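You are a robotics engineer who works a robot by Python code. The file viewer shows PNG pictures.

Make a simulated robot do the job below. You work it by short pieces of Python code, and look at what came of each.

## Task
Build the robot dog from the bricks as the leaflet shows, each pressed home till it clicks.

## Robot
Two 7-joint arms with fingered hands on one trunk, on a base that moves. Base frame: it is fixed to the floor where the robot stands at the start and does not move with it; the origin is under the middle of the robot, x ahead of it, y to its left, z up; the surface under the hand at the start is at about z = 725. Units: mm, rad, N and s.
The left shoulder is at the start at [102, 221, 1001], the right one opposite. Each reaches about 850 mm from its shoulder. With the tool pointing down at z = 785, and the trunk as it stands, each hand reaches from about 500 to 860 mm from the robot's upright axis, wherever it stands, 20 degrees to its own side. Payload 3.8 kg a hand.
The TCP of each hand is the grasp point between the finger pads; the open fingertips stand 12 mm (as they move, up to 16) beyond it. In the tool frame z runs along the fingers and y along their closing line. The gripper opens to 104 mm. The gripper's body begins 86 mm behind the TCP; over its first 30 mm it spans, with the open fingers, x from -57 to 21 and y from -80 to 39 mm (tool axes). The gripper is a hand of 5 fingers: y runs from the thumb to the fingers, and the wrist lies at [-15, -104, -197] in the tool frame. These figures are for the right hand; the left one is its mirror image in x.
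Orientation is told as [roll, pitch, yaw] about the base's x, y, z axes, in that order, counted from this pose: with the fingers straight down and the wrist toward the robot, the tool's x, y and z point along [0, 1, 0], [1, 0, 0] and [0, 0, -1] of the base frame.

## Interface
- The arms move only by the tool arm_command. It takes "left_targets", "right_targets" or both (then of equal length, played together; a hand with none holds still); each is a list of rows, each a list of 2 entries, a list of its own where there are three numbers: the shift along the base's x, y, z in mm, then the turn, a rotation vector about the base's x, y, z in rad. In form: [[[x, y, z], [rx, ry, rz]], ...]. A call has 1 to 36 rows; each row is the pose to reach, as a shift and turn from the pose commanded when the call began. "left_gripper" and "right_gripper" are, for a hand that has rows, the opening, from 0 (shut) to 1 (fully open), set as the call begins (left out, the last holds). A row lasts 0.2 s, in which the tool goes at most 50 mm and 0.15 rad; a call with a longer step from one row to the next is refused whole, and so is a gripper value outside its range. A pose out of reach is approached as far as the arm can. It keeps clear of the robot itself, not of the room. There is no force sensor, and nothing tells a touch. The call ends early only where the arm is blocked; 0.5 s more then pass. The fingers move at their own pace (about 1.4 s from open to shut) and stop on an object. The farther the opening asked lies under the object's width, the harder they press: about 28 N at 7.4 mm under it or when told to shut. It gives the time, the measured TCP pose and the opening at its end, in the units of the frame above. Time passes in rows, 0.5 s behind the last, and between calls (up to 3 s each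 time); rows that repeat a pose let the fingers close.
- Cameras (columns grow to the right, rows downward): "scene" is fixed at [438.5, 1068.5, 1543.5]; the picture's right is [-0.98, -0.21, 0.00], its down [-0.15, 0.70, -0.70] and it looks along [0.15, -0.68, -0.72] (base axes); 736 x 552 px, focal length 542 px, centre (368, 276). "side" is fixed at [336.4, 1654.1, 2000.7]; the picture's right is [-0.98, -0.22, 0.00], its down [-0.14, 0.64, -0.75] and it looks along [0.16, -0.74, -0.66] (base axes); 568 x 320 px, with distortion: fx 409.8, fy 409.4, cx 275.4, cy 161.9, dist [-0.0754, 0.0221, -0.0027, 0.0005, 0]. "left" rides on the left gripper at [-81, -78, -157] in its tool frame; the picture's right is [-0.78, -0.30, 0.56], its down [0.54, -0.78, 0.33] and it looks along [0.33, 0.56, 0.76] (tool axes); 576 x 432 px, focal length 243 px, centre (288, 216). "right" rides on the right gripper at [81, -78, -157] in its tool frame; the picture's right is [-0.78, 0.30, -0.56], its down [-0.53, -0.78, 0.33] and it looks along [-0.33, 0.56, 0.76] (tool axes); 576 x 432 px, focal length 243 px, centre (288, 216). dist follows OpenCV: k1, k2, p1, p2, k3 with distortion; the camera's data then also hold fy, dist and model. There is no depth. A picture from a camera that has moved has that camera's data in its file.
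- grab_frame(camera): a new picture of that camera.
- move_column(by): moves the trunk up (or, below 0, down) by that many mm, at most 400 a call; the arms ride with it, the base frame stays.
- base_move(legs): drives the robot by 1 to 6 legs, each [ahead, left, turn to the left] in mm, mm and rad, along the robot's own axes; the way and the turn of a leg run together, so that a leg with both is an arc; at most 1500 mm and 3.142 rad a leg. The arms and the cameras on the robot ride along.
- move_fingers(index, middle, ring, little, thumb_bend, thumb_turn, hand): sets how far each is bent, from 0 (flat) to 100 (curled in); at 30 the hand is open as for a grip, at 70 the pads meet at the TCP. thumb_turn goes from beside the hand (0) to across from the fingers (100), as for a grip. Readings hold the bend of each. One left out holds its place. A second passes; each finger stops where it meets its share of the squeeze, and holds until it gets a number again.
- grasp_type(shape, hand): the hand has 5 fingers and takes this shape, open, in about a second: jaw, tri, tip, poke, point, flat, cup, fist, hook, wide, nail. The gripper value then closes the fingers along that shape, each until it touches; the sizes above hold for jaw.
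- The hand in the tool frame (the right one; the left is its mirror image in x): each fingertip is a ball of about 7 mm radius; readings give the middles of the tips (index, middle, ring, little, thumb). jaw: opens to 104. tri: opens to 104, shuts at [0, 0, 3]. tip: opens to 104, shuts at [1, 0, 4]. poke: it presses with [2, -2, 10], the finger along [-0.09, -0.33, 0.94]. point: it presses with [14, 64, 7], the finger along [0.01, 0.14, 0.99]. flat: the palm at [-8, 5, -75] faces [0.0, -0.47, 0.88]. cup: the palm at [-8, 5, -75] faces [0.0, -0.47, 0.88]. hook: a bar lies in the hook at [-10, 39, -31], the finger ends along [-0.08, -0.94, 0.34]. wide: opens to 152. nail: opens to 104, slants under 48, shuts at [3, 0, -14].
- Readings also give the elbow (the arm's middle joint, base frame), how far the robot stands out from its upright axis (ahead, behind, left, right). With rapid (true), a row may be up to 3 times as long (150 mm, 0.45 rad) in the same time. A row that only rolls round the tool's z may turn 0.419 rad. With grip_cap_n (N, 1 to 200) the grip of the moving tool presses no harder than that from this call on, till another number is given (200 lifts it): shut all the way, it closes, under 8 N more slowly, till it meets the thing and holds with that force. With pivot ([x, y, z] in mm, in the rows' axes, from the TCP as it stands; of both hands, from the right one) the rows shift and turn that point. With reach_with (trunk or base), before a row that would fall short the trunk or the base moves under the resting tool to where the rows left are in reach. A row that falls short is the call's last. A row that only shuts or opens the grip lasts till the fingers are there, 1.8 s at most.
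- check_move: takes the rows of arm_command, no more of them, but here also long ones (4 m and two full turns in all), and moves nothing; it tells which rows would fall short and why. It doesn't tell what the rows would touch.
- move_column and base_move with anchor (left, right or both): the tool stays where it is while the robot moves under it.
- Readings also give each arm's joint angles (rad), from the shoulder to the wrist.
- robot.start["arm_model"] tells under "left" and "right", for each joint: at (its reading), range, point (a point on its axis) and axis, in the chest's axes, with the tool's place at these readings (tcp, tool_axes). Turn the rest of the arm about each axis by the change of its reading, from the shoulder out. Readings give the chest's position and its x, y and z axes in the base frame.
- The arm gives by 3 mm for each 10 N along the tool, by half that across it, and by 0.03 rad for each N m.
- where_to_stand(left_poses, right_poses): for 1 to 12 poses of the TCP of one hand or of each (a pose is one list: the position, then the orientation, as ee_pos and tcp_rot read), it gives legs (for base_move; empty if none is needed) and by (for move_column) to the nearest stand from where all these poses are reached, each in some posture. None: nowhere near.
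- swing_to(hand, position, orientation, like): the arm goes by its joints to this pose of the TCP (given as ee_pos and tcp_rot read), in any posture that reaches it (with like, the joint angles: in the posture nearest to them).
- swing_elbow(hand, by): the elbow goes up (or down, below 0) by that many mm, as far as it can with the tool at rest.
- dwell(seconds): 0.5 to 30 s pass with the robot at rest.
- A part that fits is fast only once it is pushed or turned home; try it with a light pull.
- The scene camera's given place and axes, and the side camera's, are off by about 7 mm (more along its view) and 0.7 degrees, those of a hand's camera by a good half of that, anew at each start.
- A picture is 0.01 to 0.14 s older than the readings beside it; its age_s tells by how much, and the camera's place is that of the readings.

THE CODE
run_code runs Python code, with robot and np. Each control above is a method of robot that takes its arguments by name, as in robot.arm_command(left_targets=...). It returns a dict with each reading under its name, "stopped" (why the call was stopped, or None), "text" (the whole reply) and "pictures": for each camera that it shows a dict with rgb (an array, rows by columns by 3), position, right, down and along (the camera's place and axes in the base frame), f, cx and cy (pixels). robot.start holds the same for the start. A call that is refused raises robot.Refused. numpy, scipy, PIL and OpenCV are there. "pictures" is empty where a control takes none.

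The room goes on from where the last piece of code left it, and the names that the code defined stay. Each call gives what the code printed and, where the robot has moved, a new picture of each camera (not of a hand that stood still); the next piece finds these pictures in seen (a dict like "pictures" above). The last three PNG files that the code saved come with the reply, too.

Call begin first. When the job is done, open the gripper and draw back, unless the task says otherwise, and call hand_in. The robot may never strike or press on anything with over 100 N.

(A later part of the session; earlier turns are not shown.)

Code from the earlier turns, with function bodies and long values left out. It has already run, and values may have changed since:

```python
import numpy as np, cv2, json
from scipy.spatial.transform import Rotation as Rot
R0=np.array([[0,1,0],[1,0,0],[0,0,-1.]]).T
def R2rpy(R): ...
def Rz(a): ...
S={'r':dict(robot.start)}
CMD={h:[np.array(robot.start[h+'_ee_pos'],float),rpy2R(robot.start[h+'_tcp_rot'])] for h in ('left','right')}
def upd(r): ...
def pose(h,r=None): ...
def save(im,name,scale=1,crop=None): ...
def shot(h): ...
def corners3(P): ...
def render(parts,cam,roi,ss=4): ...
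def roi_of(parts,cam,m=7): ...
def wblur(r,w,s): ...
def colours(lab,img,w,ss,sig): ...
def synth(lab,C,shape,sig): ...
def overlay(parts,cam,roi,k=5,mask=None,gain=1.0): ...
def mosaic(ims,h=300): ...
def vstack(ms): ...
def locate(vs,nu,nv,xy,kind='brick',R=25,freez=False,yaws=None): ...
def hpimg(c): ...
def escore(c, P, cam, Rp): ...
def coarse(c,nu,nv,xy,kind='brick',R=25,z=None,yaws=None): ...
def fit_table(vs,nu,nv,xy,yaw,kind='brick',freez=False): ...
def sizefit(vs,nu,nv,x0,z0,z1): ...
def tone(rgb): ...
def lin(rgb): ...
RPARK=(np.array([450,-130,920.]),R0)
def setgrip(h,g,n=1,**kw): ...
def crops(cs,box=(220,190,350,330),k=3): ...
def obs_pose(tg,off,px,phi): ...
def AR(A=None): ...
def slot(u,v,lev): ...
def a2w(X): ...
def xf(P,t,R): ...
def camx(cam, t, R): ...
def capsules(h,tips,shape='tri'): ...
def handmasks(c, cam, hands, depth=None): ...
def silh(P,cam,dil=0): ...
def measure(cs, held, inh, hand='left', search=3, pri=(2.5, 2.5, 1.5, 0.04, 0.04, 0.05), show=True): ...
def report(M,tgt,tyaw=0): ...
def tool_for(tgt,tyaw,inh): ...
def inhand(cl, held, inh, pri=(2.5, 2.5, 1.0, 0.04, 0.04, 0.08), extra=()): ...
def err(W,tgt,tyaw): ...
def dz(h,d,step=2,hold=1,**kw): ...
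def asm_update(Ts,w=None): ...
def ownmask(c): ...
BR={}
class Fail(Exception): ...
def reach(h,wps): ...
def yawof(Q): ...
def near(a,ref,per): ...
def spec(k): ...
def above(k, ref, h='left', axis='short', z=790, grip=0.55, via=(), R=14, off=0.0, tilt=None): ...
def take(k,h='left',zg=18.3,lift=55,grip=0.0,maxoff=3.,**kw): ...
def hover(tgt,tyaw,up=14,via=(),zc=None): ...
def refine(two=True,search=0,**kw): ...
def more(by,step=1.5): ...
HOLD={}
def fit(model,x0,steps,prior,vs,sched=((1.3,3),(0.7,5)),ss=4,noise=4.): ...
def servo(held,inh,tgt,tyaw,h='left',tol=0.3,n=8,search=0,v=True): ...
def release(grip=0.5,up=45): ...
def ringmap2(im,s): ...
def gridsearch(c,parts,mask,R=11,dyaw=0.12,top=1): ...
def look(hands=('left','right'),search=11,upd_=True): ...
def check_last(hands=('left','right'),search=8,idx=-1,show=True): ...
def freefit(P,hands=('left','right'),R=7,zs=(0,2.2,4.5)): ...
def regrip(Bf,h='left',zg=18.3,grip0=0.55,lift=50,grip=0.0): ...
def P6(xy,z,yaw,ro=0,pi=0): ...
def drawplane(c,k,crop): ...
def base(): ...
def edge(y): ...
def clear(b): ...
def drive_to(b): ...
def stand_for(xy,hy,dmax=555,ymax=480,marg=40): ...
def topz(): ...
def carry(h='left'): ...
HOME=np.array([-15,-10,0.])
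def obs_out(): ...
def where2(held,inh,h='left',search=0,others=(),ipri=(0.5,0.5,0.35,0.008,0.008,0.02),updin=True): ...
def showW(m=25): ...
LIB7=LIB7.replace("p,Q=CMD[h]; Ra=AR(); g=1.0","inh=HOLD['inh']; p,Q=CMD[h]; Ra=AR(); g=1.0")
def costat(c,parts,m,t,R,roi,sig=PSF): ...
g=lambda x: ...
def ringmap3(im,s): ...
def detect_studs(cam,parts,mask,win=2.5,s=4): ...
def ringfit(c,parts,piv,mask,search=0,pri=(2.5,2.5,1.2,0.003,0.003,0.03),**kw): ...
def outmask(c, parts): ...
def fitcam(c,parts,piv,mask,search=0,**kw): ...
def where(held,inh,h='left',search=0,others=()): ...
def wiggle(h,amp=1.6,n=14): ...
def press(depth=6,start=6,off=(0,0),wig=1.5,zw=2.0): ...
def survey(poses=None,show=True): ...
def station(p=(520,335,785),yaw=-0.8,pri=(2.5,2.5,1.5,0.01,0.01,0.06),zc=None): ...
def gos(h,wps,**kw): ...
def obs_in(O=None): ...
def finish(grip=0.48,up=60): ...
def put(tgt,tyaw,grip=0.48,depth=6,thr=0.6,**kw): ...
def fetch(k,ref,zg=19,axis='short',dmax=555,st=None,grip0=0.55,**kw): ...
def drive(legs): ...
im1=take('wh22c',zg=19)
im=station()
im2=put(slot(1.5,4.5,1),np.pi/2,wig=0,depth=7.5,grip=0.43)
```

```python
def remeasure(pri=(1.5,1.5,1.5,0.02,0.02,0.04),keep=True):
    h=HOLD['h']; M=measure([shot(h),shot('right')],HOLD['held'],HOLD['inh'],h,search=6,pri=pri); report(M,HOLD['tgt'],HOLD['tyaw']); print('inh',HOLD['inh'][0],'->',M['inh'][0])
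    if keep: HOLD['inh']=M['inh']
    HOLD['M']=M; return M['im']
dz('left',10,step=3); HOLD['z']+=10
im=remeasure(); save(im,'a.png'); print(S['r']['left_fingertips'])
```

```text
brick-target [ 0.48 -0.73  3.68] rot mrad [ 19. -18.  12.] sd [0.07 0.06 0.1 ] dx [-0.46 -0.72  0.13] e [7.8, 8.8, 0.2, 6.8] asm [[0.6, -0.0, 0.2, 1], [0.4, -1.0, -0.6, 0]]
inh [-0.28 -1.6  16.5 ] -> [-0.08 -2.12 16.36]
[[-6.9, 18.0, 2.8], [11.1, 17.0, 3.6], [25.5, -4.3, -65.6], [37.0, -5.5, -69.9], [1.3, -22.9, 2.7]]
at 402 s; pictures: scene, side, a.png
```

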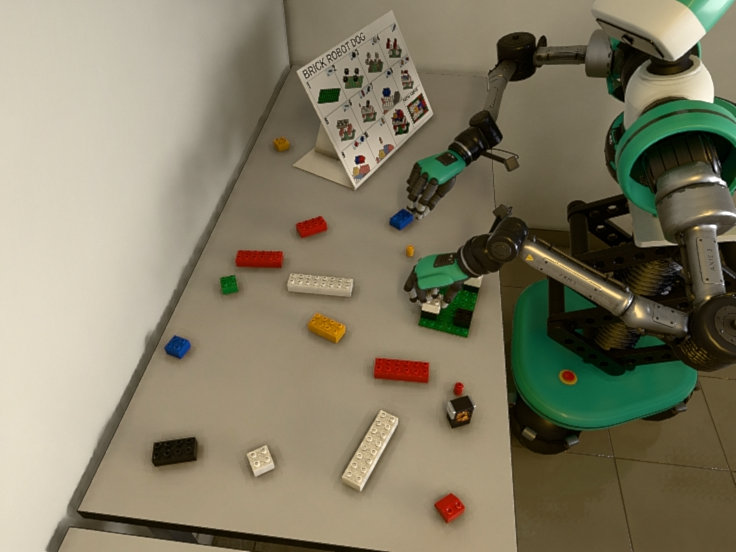

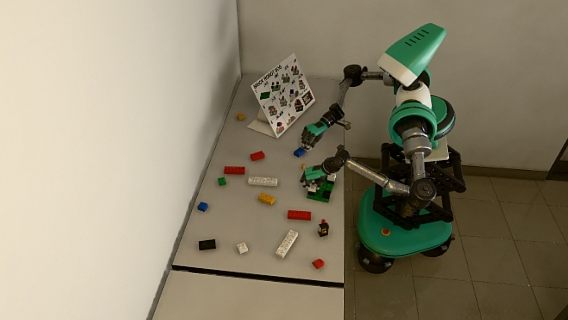

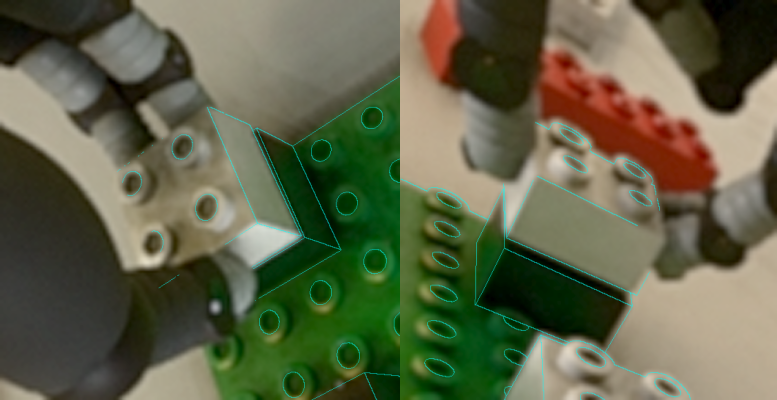

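```python
d=press(depth=7.5,wig=0,off=(0,0.4)); im0=showW()
if d[2]<0.6: im0=mosaic([im0,finish(0.43)],320)
save(im0,'a.png')
```

```text
servo (0.2 -0.9 1.1|19 -16 13) (0.4 -0.6 -0.6|4 -2 3) (-0.2 0.3 0.2|4 -2 4) (-0.2 0.3 0.3|4 -2 4)
cmd:actual 4.1:4.1 2.0:2.9 | last [0.58 0.57 2.9 ] [ 6. -2.  4.]
cmd:actual 0.4:2.8 -1.2:2.4 -2.8:2.1 -4.3:0.9 -5.9:-0.4 -7.5:-0.9 | last [ 0.05  0.78 -0.95] [13.  0. 11.]
placed: off [0.04 0.4  0.51] rot [14.  6. -6.] sd [0.11 0.05 0.09] e [0.1, 5.2] ASM [424.02 341.75] -1.676 [[0.0, 0.0, -0.0], [0.7, -0.2, -0.7]]
at 414 s; pictures: scene, left, side, a.png
```

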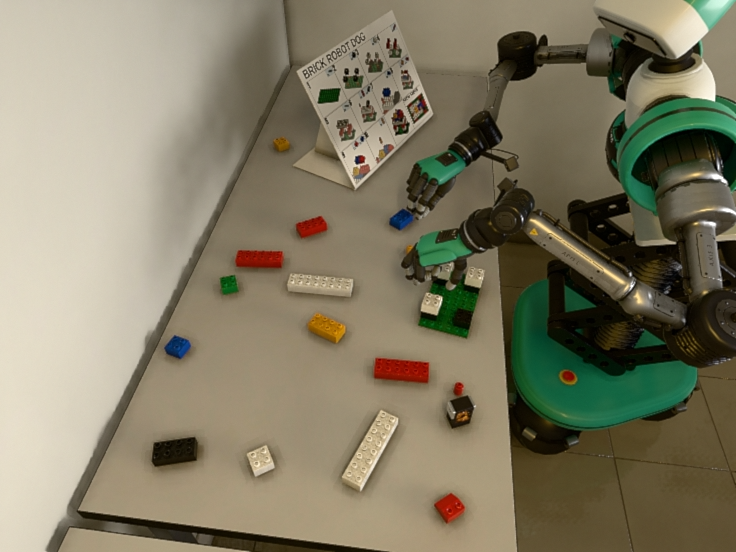

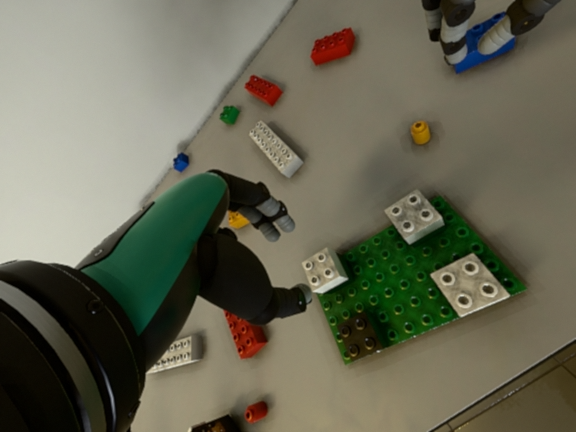

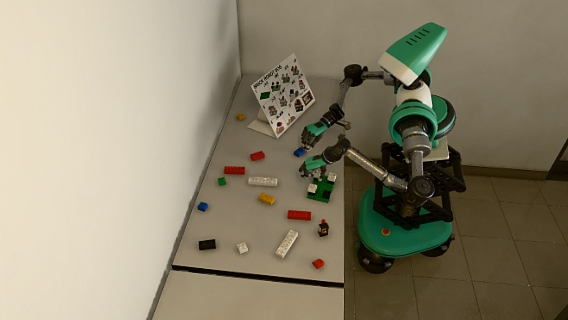

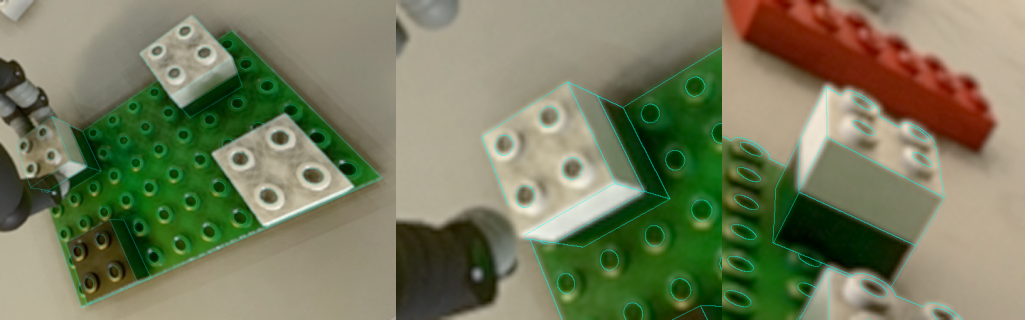

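```python
LIB14b=r'''
def press(depth=7.5,start=6,off=(0.1,0.4),wig=0,zw=1.7,zin=3.45,tries=3):
    h,held,tgt,tyaw=[HOLD[k] for k in ('h','held','tgt','tyaw')]; off=np.array(off,float)
    for k in range(tries):
        inh=HOLD['inh']
        if not HOLD.get('low'):
            W=servo(held,inh,tgt+[*off,start+3],tyaw,h,tol=0.8,n=3,v=False); dz(h,-2.7)
        else: dz(h,start-HOLD['z'],step=3)
        W=servo(held,inh,tgt+[*off,start],tyaw,h); d,rv=err(W,tgt,tyaw); HOLD['z']=d[2]; HOLD['low']=True
        if np.abs(d[:2]-off).max()>0.9: raise Fail('not aligned')
        d=more(d[2]-zw,2.2)
        if d[2]>zin and k==tries-2:
            wiggle(h,1.2); d,rv=err(where(held,inh,h),tgt,tyaw); print(' after wiggle',d,(rv*1000).round())
        if d[2]<=zin or k==tries-1: return more(HOLD['z']+depth)
        HOLD['imr']=remeasure(pri=(1,1,0.7,0.008,0.008,0.03))
'''
exec(LIB14b)
im1=fetch('wh22d',0.7)
im=station(); im2=put(slot(1.5,0.5,1),np.pi/2,depth=7.5,grip=0.43); save(vstack([mosaic([im1,im],200),im2]),'a.png')
```

```text
base [-10.6 194.9   0. ] clear 131 None
base [ -0.1 202.    0. ] clear 119 None
wh22d seen [674.63 742.4    0.7 ] moved [-0.85 -0.11] [8.5]
before closing [-0.75  0.74 19.1 ] yaw -0.008 [6.5]
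closed 23.8 [-9.0, 20.0, 3.0] [9.2, 18.8, 4.3] [0.1, -21.1, 3.3]
in hand [-1.58 -1.21 17.86] rot mrad [ 18.  -2. -49.] sd [0.27 0.29 0.47] [8. 9. 5.] e [4.7]
base [-13.4 -15.   -0. ] clear 149 None
inh [-1.58 -1.21 17.86] -> [-1.25 -0.72 18.74] rot [ 14.   1. -25.] e [7.4, 9.6, 0.2, 7.3] [[0.0, 0.0, -0.3], [-0.5, -1.3, 0.0]]
 servo (-0.6 0.9 0.5|0 2 2) (-0.4 -0.4 0.3|-1 2 2) (0.4 0.4 0.2|0 2 2) (0.4 0.5 0.1|-1 1 1) (0.4 0.4 0.1|0 2 2) (-0.3 -0.8 -0.2|0 2 2) (-0.4 -0.5 -0.7|0 2 2) (-0.6 -0.4 -0.2|0 2 2)
cmd:actual 3.8:4.3 1.7:3.3 | last [-0.2   0.57  3.32] [0. 3. 7.]
cmd:actual 0.2:2.9 -1.4:2.3 -2.9:1.9 -4.4:0.4 -6.0:-0.8 -7.5:-0.9 | last [-0.35  0.49 -0.92] [5. 6. 9.]
placed: off [0.29 0.59 0.12] rot [ 17.  -6. -10.] sd [0.07 0.04 0.04] e [0.2, 5.5] ASM [423.98 340.82] -1.685 [[0.0, 0.0, -0.2], [0.3, 0.1, -0.2]]
at 461 s; pictures: scene, left, side, a.png
```

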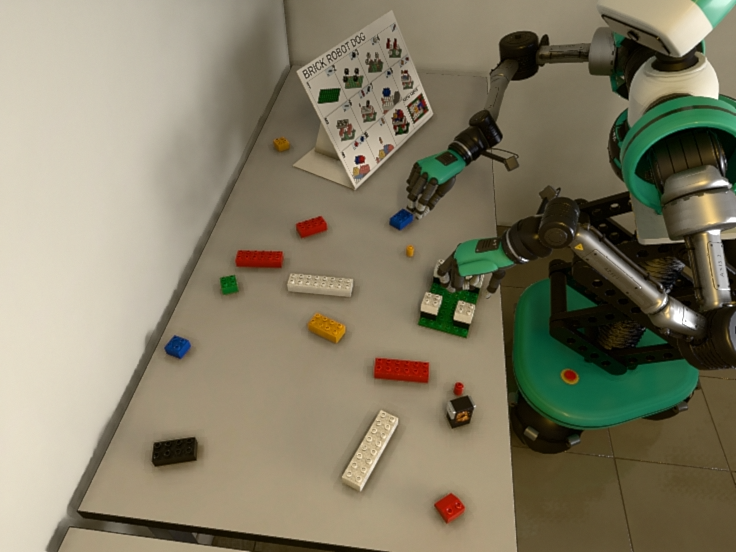

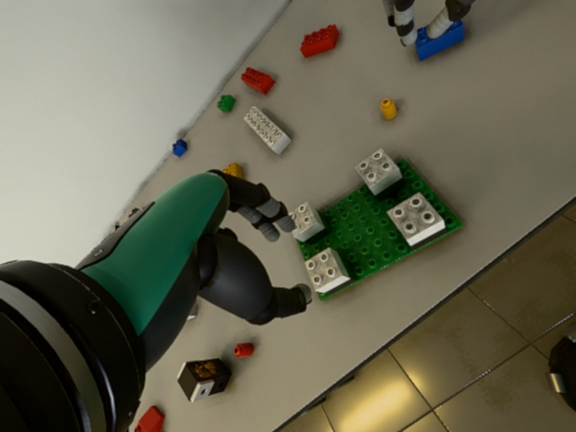

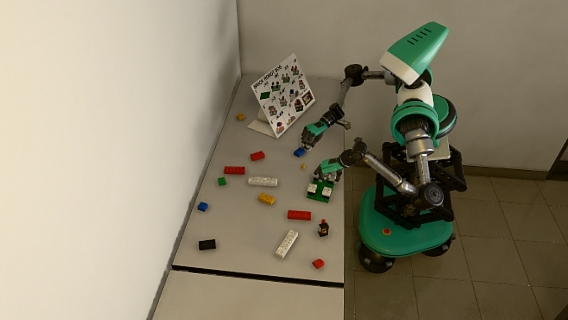

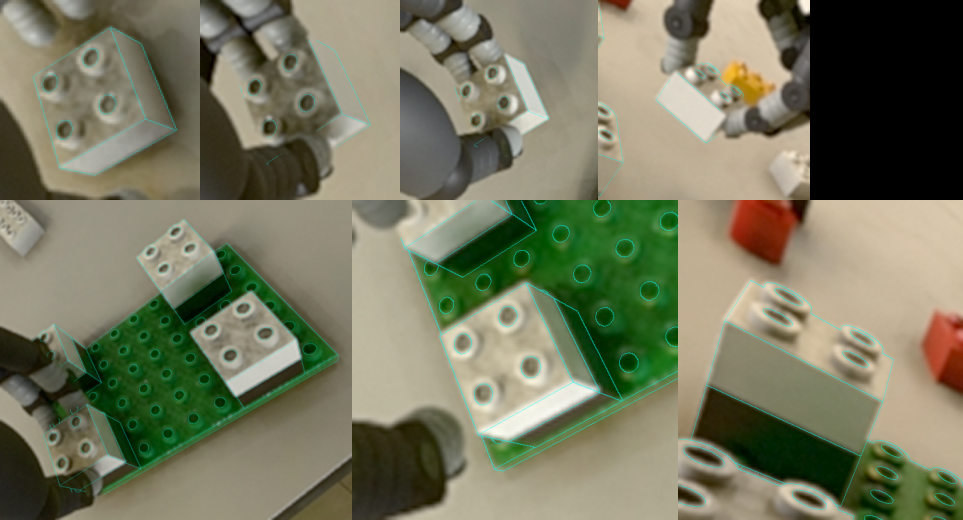

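```python
m=above('red26b',-1.45); im1=take('red26b',zg=19)
im=station(p=(545,345,800),pri=(2.5,2.5,1.5,0.02,0.02,0.06)); save(vstack([mosaic([im1],250),im]),'a.png'); print(HOLD['held']['FL'])
```

```text
red26b seen [492.77 528.81   0.12] moved [ 0.73 -0.56] [4.2]
before closing [-0.33  0.   20.38] yaw 0.003 [3.8]
closed 22.4 [-8.5, 18.3, 4.2] [9.3, 18.0, 4.5] [0.3, -22.7, 2.7]
in hand [-0.09 -1.25 19.83] rot mrad [ -5.   3. -33.] sd [0.09 0.14 0.27] [5. 5. 3.] e [2.0]
inh [-0.09 -1.25 19.83] -> [-0.19 -1.96 19.3 ] rot [  9. -22. -11.] e [2.6, 6.1, 0.2, 4.9] [[0.0, 0.0, 0.4], [-0.2, -1.5, 0.3]]
[[ 1. -0.  0.]
 [-0. -1. -0.]
 [ 0.  0. -1.]]
at 474 s; pictures: scene, left, side, a.png
```

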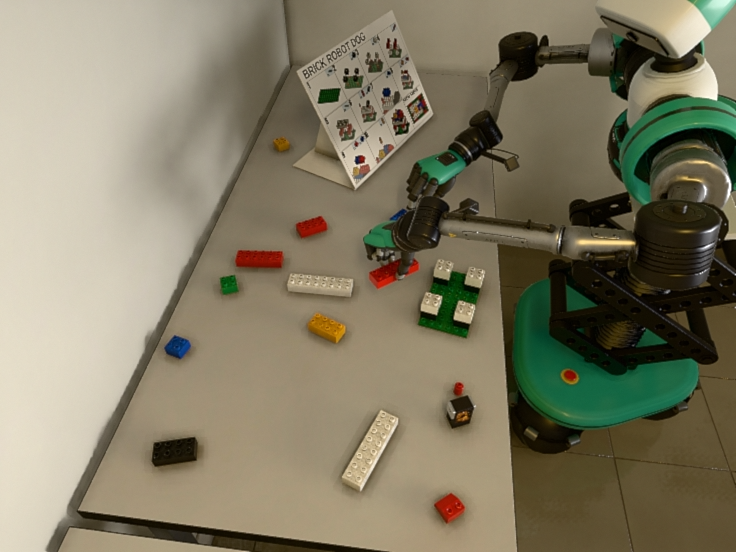

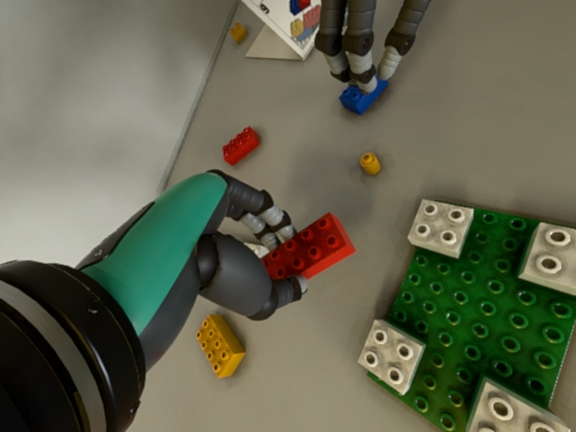

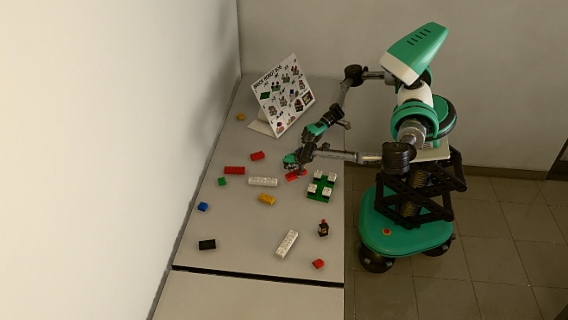

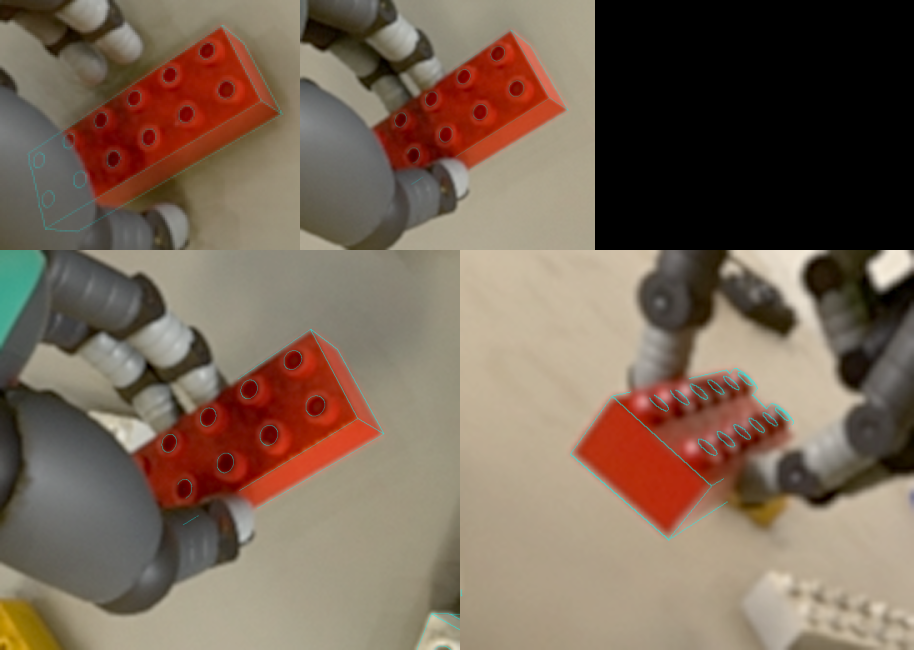

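```python
hover(slot(1.5,2.5,2),np.pi/2,up=11)
im=remeasure(pri=(1,1,0.8,0.015,0.015,0.02))
W=where(HOLD['held'],HOLD['inh']); print(err(W,HOLD['tgt'],np.pi/2),W['v']['n'],W['v']['sd']*[1,1,1,1e3,1e3,1e3],W['e'],Rot.from_matrix(HOLD['inh'][1]@HOLD['held']['FL'].T).as_rotvec()*1000)
save(mosaic([im,showW()],380),'a.png')
```

```text
brick-target [-0.34 -1.36 10.9 ] rot mrad [ 20. -22. -10.] sd [0.06 0.03 0.04] dx [-0.31 -0.64  0.69] e [4.3, 6.2, 0.2, 3.6] asm [[0.6, -0.3, 0.7, 2], [-0.1, -1.0, 0.3, 0]]
inh [-0.19 -1.96 19.3 ] -> [-0.62 -2.   18.59]
(array([-0.34, -1.36, 10.91]), array([ 0.02, -0.02, -0.01])) 17 [0.17 0.18 0.38 2.71 2.8  1.97] 0.16318353688741744 [-10.74  -7.59  -2.32]
at 477 s; pictures: scene, left, side, a.png
```

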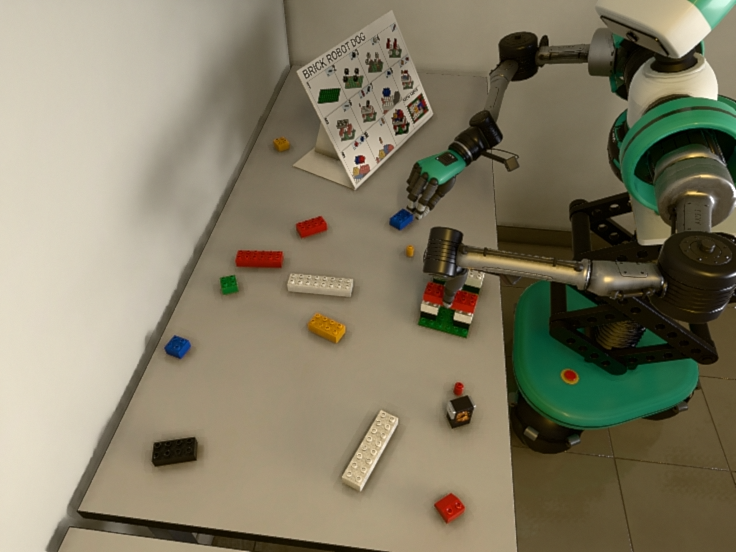

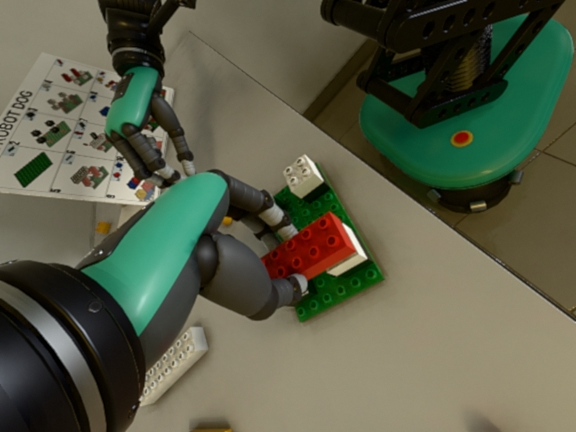

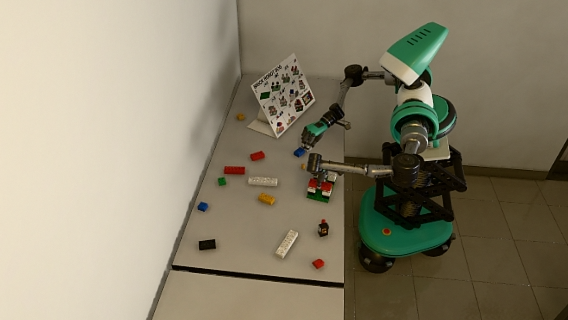

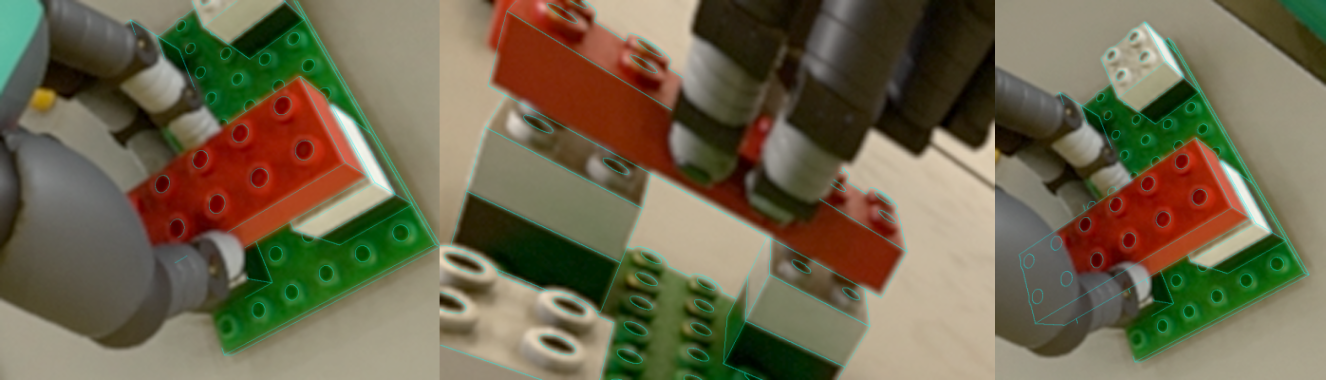

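```python
d=press(depth=10,off=(0.1,0.3)); im=remeasure(pri=(1,1,3,0.03,0.03,0.03),keep=False); print(S['r']['left_fingertips']); save(im,'a.png')
```

```text
servo (-0.1 0.3 0.2|1 -1 0) (0.6 0.9 -0.1|2 -1 0) (-0.2 -0.3 -0.6|2 -1 1) (-0.2 -0.7 0.1|1 -2 0) (0.6 0.1 0.7|2 -2 0) (0.5 0.3 0.1|1 -2 0) (-0.4 -0.8 -0.4|2 -1 0) (0.3 0.8 0.3|1 -1 0)
cmd:actual 4.0:4.3 1.7:3.7 | last [0.01 1.54 3.65] [ 3. -3. -0.]
brick-target [-0.23  1.31  4.05] rot mrad [ -6.  -8. -14.] sd [0.05 0.02 0.03] dx [-0.29 -0.1   0.37] e [4.1, 10.2, 0.2, 3.6] asm [[0.0, -0.0, -0.2, 0], [-0.3, -0.5, 0.3, -1]]
inh [-0.62 -2.   18.59] -> [-0.84 -2.23 18.23]
 servo (-0.7 -0.2 0.7|-7 -6 -9) (0.1 0.3 0.2|-6 -7 -9) (-1.0 -0.4 -0.2|-6 -6 4) (-0.1 0.3 0.2|-7 -7 4) (0.1 -0.3 -0.4|-8 -7 -5) (0.6 0.6 0.3|0 -4 -5) (-0.4 -0.6 -0.0|0 -4 5) (-0.1 -0.4 -0.1|-1 -4 4)
cmd:actual 3.8:4.4 1.7:3.7 | last [0.76 0.88 3.67] [-2. -5. -2.]
 after wiggle [0.96 1.2  2.98] [-1. -5. -8.]
cmd:actual 0.2:2.8 -1.2:2.8 -2.7:2.3 -4.1:2.1 -5.6:1.8 -7.1:1.6 -8.5:1.1 -10.0:-0.9 | last [ 1.26  1.34 -0.92] [ 5. -1. -6.]
brick-target [0.49 0.41 0.47] rot mrad [ 8. 10. -7.] sd [0.04 0.02 0.04] dx [-0.62 -0.94  1.32] e [4.2, 6.7, 0.2, 3.2] asm [[0.0, -0.0, -2.2, 0], [0.1, -0.5, -0.4, 0]]
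inh [-0.84 -2.23 18.23] -> [-1.7  -3.01 16.9 ]
[[-9.1, 17.0, 4.0], [7.6, 17.4, 2.3], [25.2, -5.1, -65.7], [36.7, -5.6, -70.7], [0.8, -21.8, 2.7]]
at 498 s; pictures: scene, left, side, a.png
```

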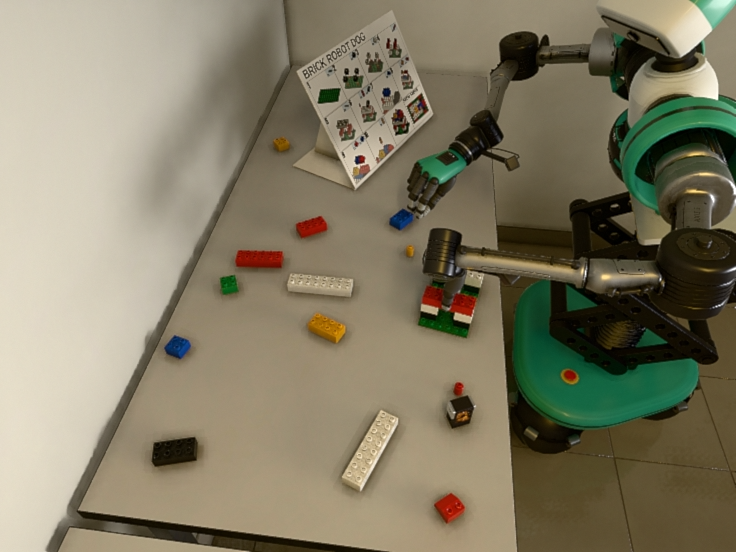

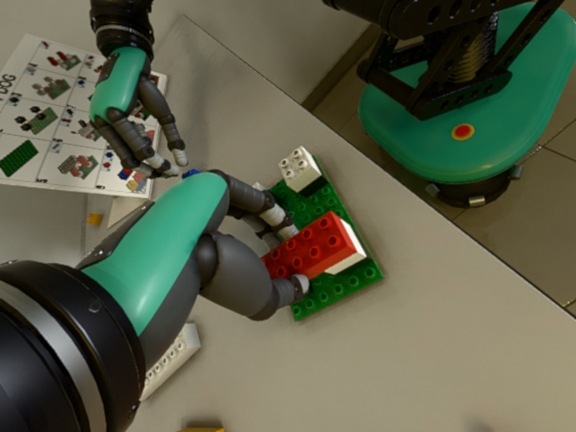

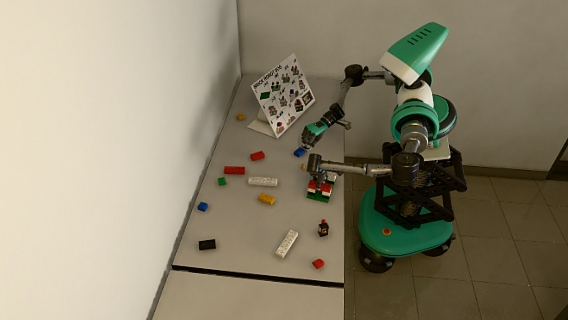

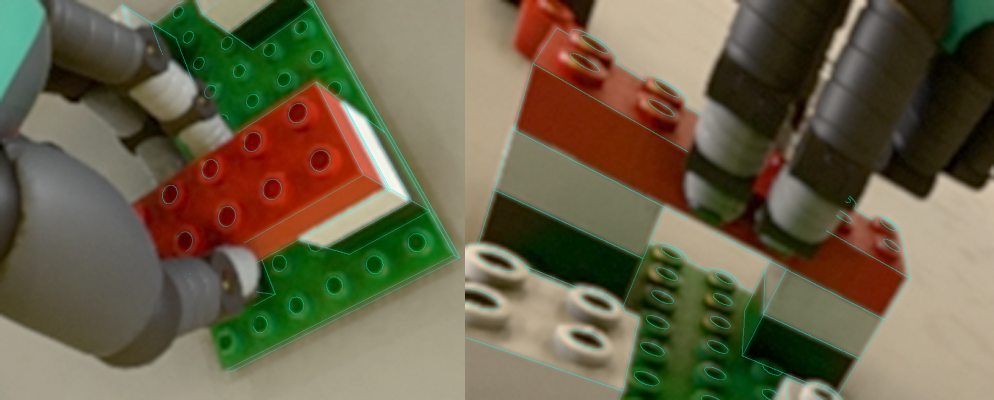

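```python
more(2.5); im0=finish(0.48)
LIB7=LIB7.replace("else 0.7; b=","else 0.55; b=").replace("tol+0.02*i","tol+0.05*i").replace("rt[2]=0.004","rt[2]=0.006")
exec(LIB7[:LIB7.index('def press')])
print(stand_for(BR['red26a']['xy'],-1.38,570))
im1=fetch('red26a',-1.38,dmax=570)
im=station(p=(545,345,815),yaw=-1.2,pri=(2.5,2.5,1.5,0.02,0.02,0.06)); save(vstack([mosaic([im0,im1],220),im]),'a.png'); print(HOLD['held']['FL'])
```

```text
cmd:actual -11.2:-1.2 -12.5:-1.4 | last [ 1.27  1.37 -1.37] [ 6. -3. -6.]
placed: off [ 0.69  0.05 -0.08] rot [ -3. -15.   2.] sd [0.04 0.03 0.03] e [0.2, 4.3] ASM [425.09 342.1 ] -1.68 [[0.0, 0.0, 0.3], [-0.1, -0.9, 0.2]]
(np.float64(719.4714599560536), array([ 61.49, 160.  ,  -0.75]), np.float64(568.8676028994391))
base [-13.8  157.9   -0.76] clear 116 None
base [ 57.8  163.8   -0.76] clear 44 None
red26a seen [835.45 321.72   0.19] moved [3.15 0.38] [3.7]
red26a seen [834.79 321.84   0.19] moved [-0.66  0.13] [3.2]
before closing [ 0.69  0.41 19.56] yaw 0.006 [3.3]
closed 20.3 [-8.7, 17.0, 3.7] [8.6, 18.4, 4.2] [0.9, -22.5, 2.8]
in hand [ 1.73 -1.98 19.14] rot mrad [-2. 17. 35.] sd [0.1  0.15 0.31] [5. 5. 3.] e [1.9]
base [ -9.5  -11.7    0.01] clear 147 None
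inh [ 1.73 -1.98 19.14] -> [ 0.77 -2.04 19.89] rot [-1. -3. 20.] e [2.4, 27.0, 0.1, 6.5] [[0.0, 0.0, 0.1], [-0.2, -0.8, -0.2]]
[[ 1. -0.  0.]
 [-0. -1.  0.]
 [ 0. -0. -1.]]
at 537 s; pictures: scene, right, left, side, a.png
```

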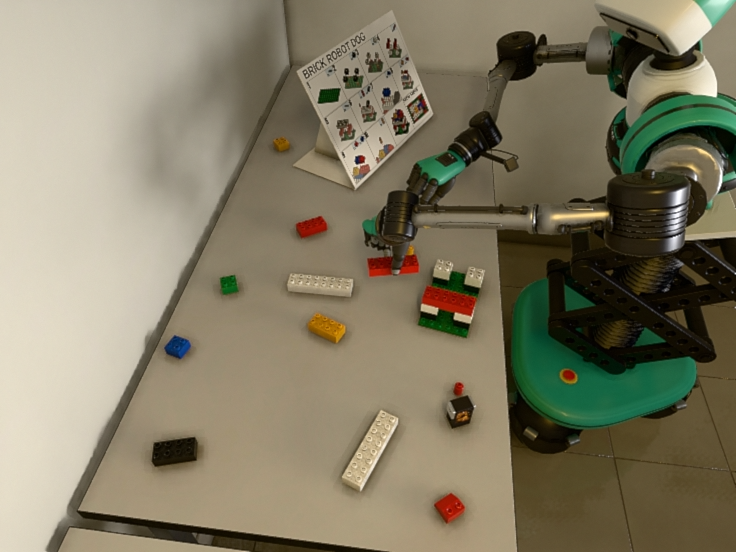

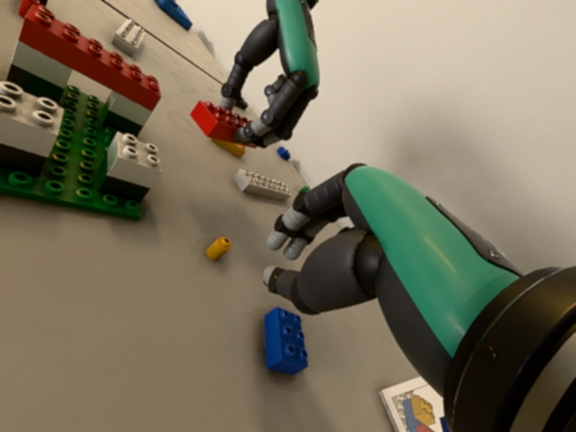

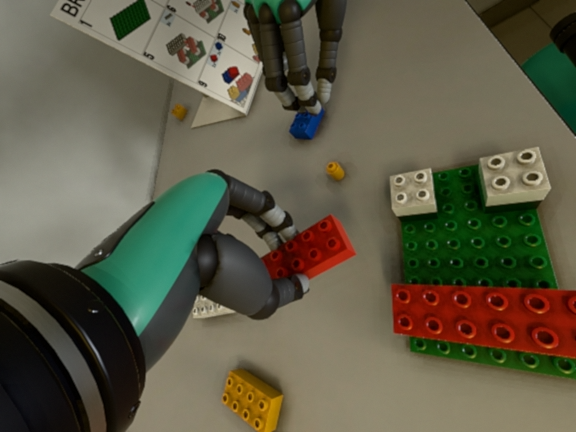

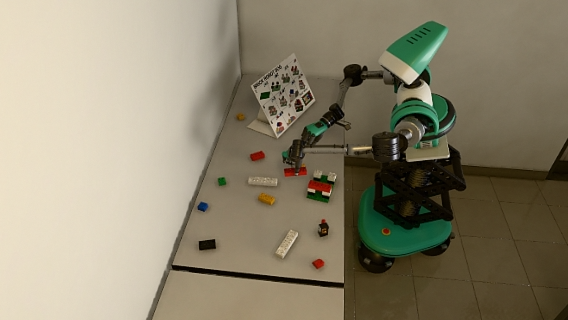

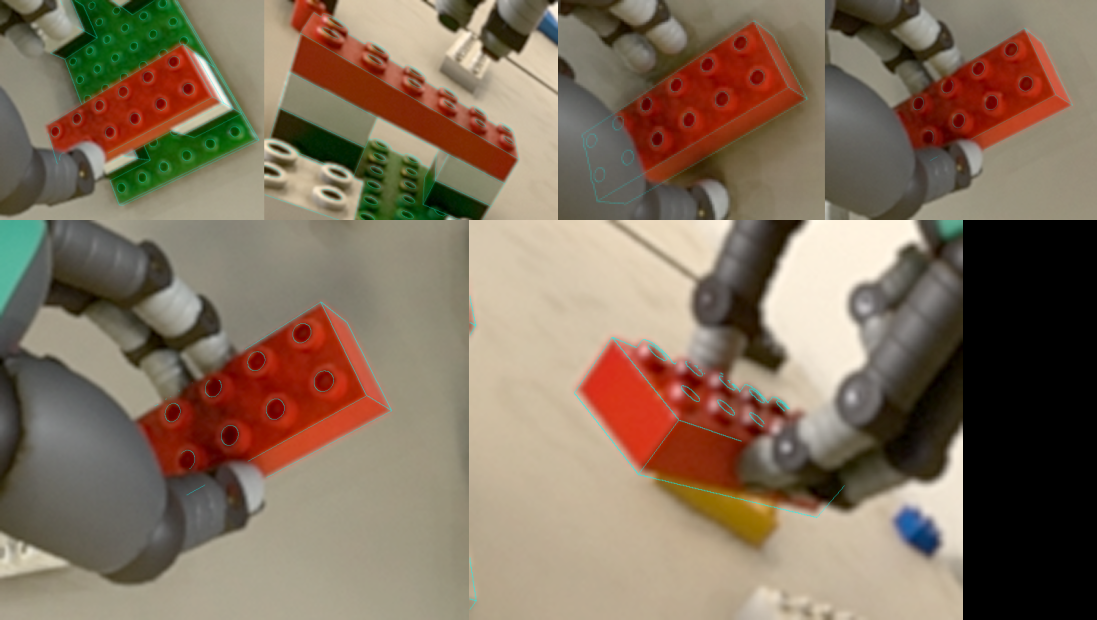

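```python
OBS=obs_pose((425,335,785),(-45,-245,135),(105,140),-0.15); print(OBS[0],R2rpy(OBS[1])); reach('right',[OBS]); obs_in()
hover(slot(7.5,2.5,2),np.pi/2,up=11)
HOLD['inh']=(np.array([0.5,-2.3,19.0]),HOLD['inh'][1])
im=remeasure(pri=(1.5,1.5,1.2,0.015,0.015,0.03)); save(im,'a.png')
```

```text
[513.06 165.86 811.18] [ 0.14 -0.5   0.87]
brick-target [-0.46  0.28 12.27] rot mrad [14.  7.  1.] sd [0.05 0.02 0.04] dx [-0.    0.87 -0.24] e [3.8, 4.1, 0.1, 4.8] asm [[0.1, -0.4, -0.2, -4], [0.0, -1.1, 0.3, -1]]
inh [ 0.5 -2.3 19. ] -> [ 1.51 -2.42 19.24]
at 542 s; pictures: scene, right, left, side, a.png
```

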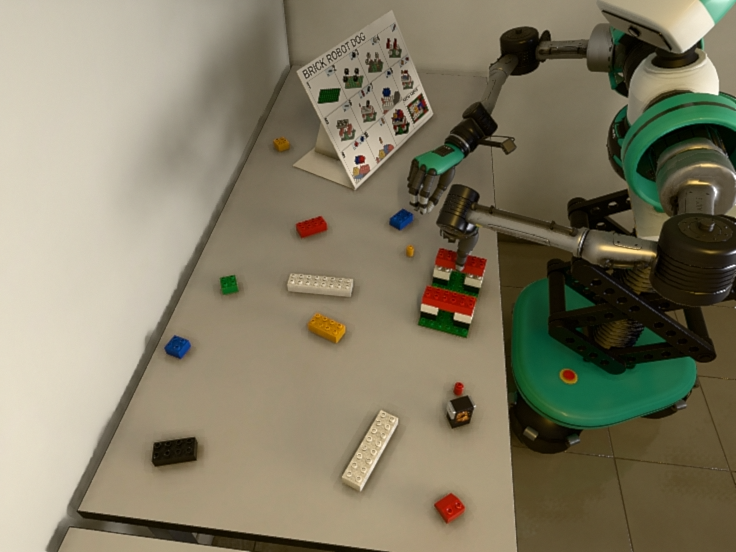

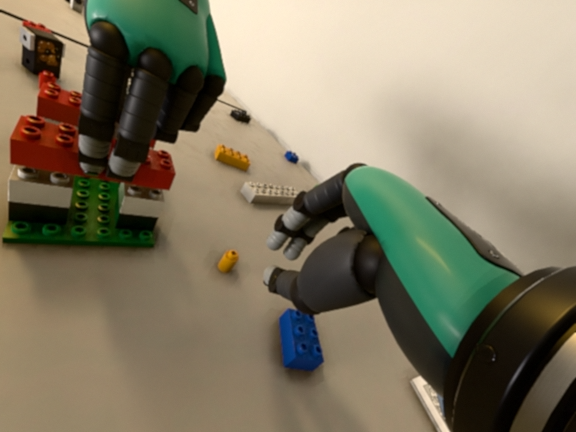

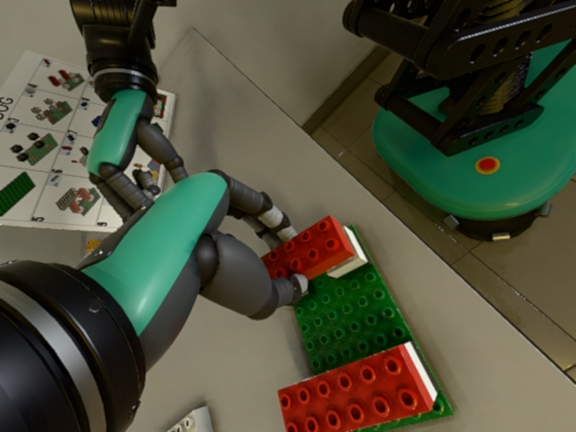

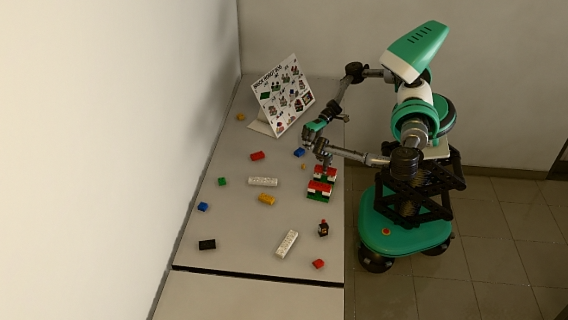

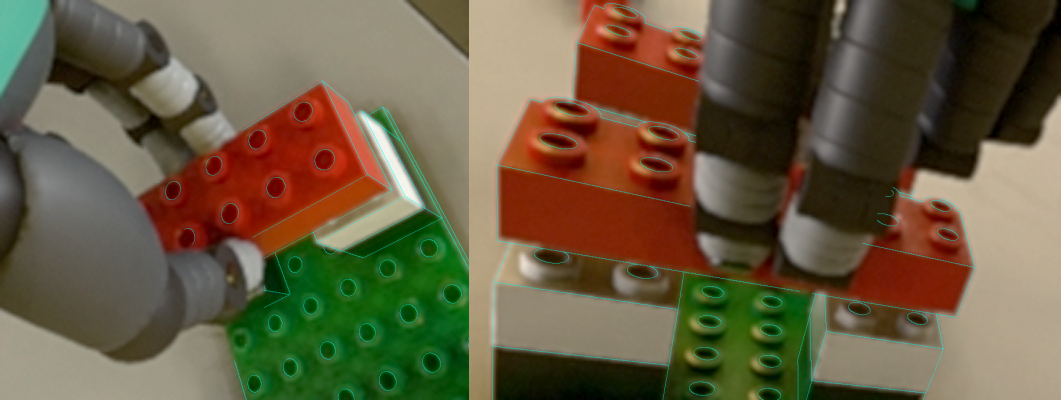

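```python
d=press(depth=12,off=(0.3,0.2)); im=remeasure(pri=(1,1,3,0.03,0.03,0.03),keep=False); M=HOLD['M']
if M['t'][2]-HOLD['tgt'][2]<0.8: im=finish(0.48)
save(im,'a.png')
```

```text
servo (-0.0 0.2 -0.3|5 4 1)
cmd:actual 3.7:4.2 1.7:3.8 | last [ 0.37 -0.1   3.82] [8. 4. 0.]
brick-target [ 0.26 -0.91  3.96] rot mrad [  4.  10. -12.] sd [0.05 0.02 0.04] dx [-0.03 -0.77  0.14] e [4.0, 4.3, 0.1, 4.4] asm [[0.0, -0.0, -0.2, 0], [0.3, -0.6, 0.4, 0]]
inh [ 1.51 -2.42 19.24] -> [ 0.7  -2.55 19.1 ]
 servo (-0.3 -0.9 -0.3|2 12 -11) (-0.3 -0.4 -0.0|4 2 -2) (0.6 0.4 -0.1|4 2 -3) (0.6 0.4 -0.1|4 2 -3) (-0.2 -0.8 0.4|4 3 -2) (-0.2 -0.3 -0.1|4 3 -3)
cmd:actual 3.8:4.5 1.7:3.3 | last [0.   0.22 3.34] [6. 4. 1.]
cmd:actual 0.2:3.1 -1.3:2.8 -2.9:2.4 -4.4:1.9 -5.9:1.7 -7.4:1.4 -9.0:-0.6 -10.5:-1.3 -12.0:-1.5 | last [ 0.72  0.32 -1.48] [5. 3. 2.]
brick-target [0.12 0.5  0.14] rot mrad [ 5. 10.  2.] sd [0.04 0.02 0.04] dx [-0.51  0.18  1.61] e [3.7, 3.8, 0.2, 4.2] asm [[-0.0, 0.0, -2.4, 0], [0.3, -0.6, 0.2, -1]]
inh [ 0.7  -2.55 19.1 ] -> [ 0.9  -3.13 17.48]
placed: off [ 0.17  0.25 -0.18] rot [-2. -0.  5.] sd [0.05 0.03 0.03] e [0.1, 4.8] ASM [424.55 342.97] -1.685 [[0.0, 0.0, 0.7], [0.9, -0.5, 0.2]]
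at 560 s; pictures: scene, left, side, a.png
```

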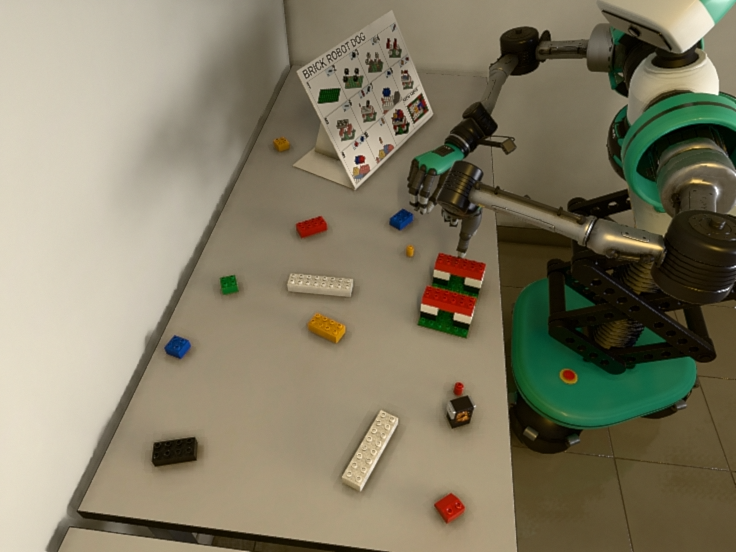

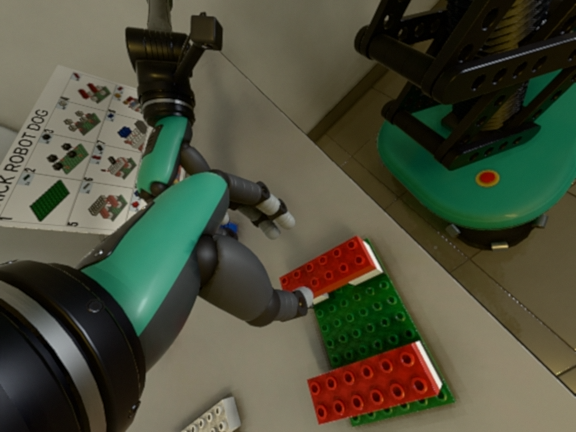

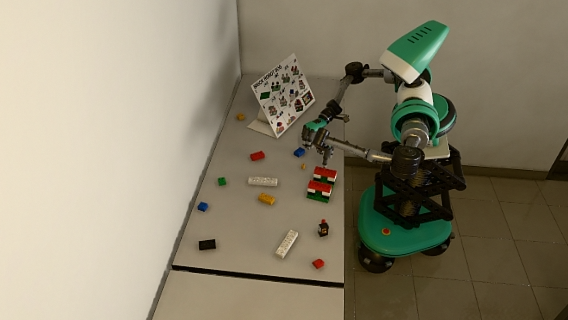

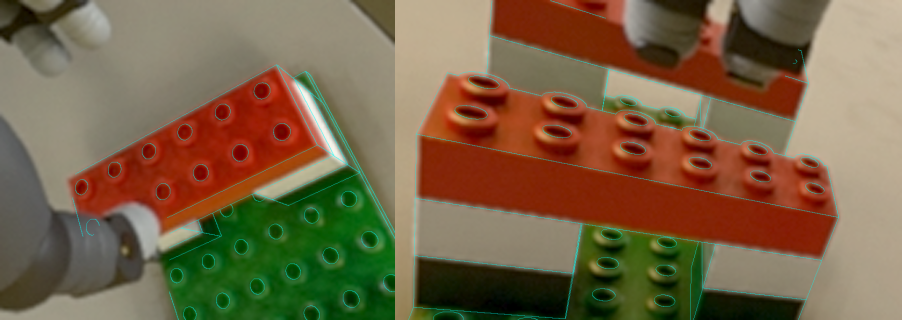

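```python
im1=fetch('wh28b',-0.26,dmax=550)
im=station(p=(560,350,820),yaw=-0.45,pri=(2.5,2.5,1.5,0.02,0.02,0.06)); print(HOLD['held']['FL'])
save(vstack([mosaic([im1],220),im]),'a.png')
```

```text
base [-12.7   58.1    0.01] clear 144 None
base [-1.8  58.2   0.02] clear 134 None
wh28b seen [513.15 685.89   1.3 ] moved [0.52 0.51] [6.6]
before closing [ 0.67  0.52 19.56] yaw 0.004 [6.3]
closed 22.9 [-9.8, 19.1, 2.6] [9.4, 18.9, 4.1] [-1.2, -20.6, 3.3]
in hand [ 0.27 -0.88 18.94] rot mrad [  7.   5. -20.] sd [0.07 0.07 0.15] [2. 3. 2.] e [5.1]
base [-11.6  -7.2  -0. ] clear 147 None
inh [ 0.27 -0.88 18.94] -> [-0.32 -1.1  18.39] rot [3. 0. 3.] e [4.9, 15.9, 0.2, 3.6] [[0.0, 0.0, -0.0], [0.7, 0.0, -0.8]]
[[ 1. -0.  0.]
 [-0. -1. -0.]
 [ 0.  0. -1.]]
at 588 s; pictures: scene, left, side, a.png
```

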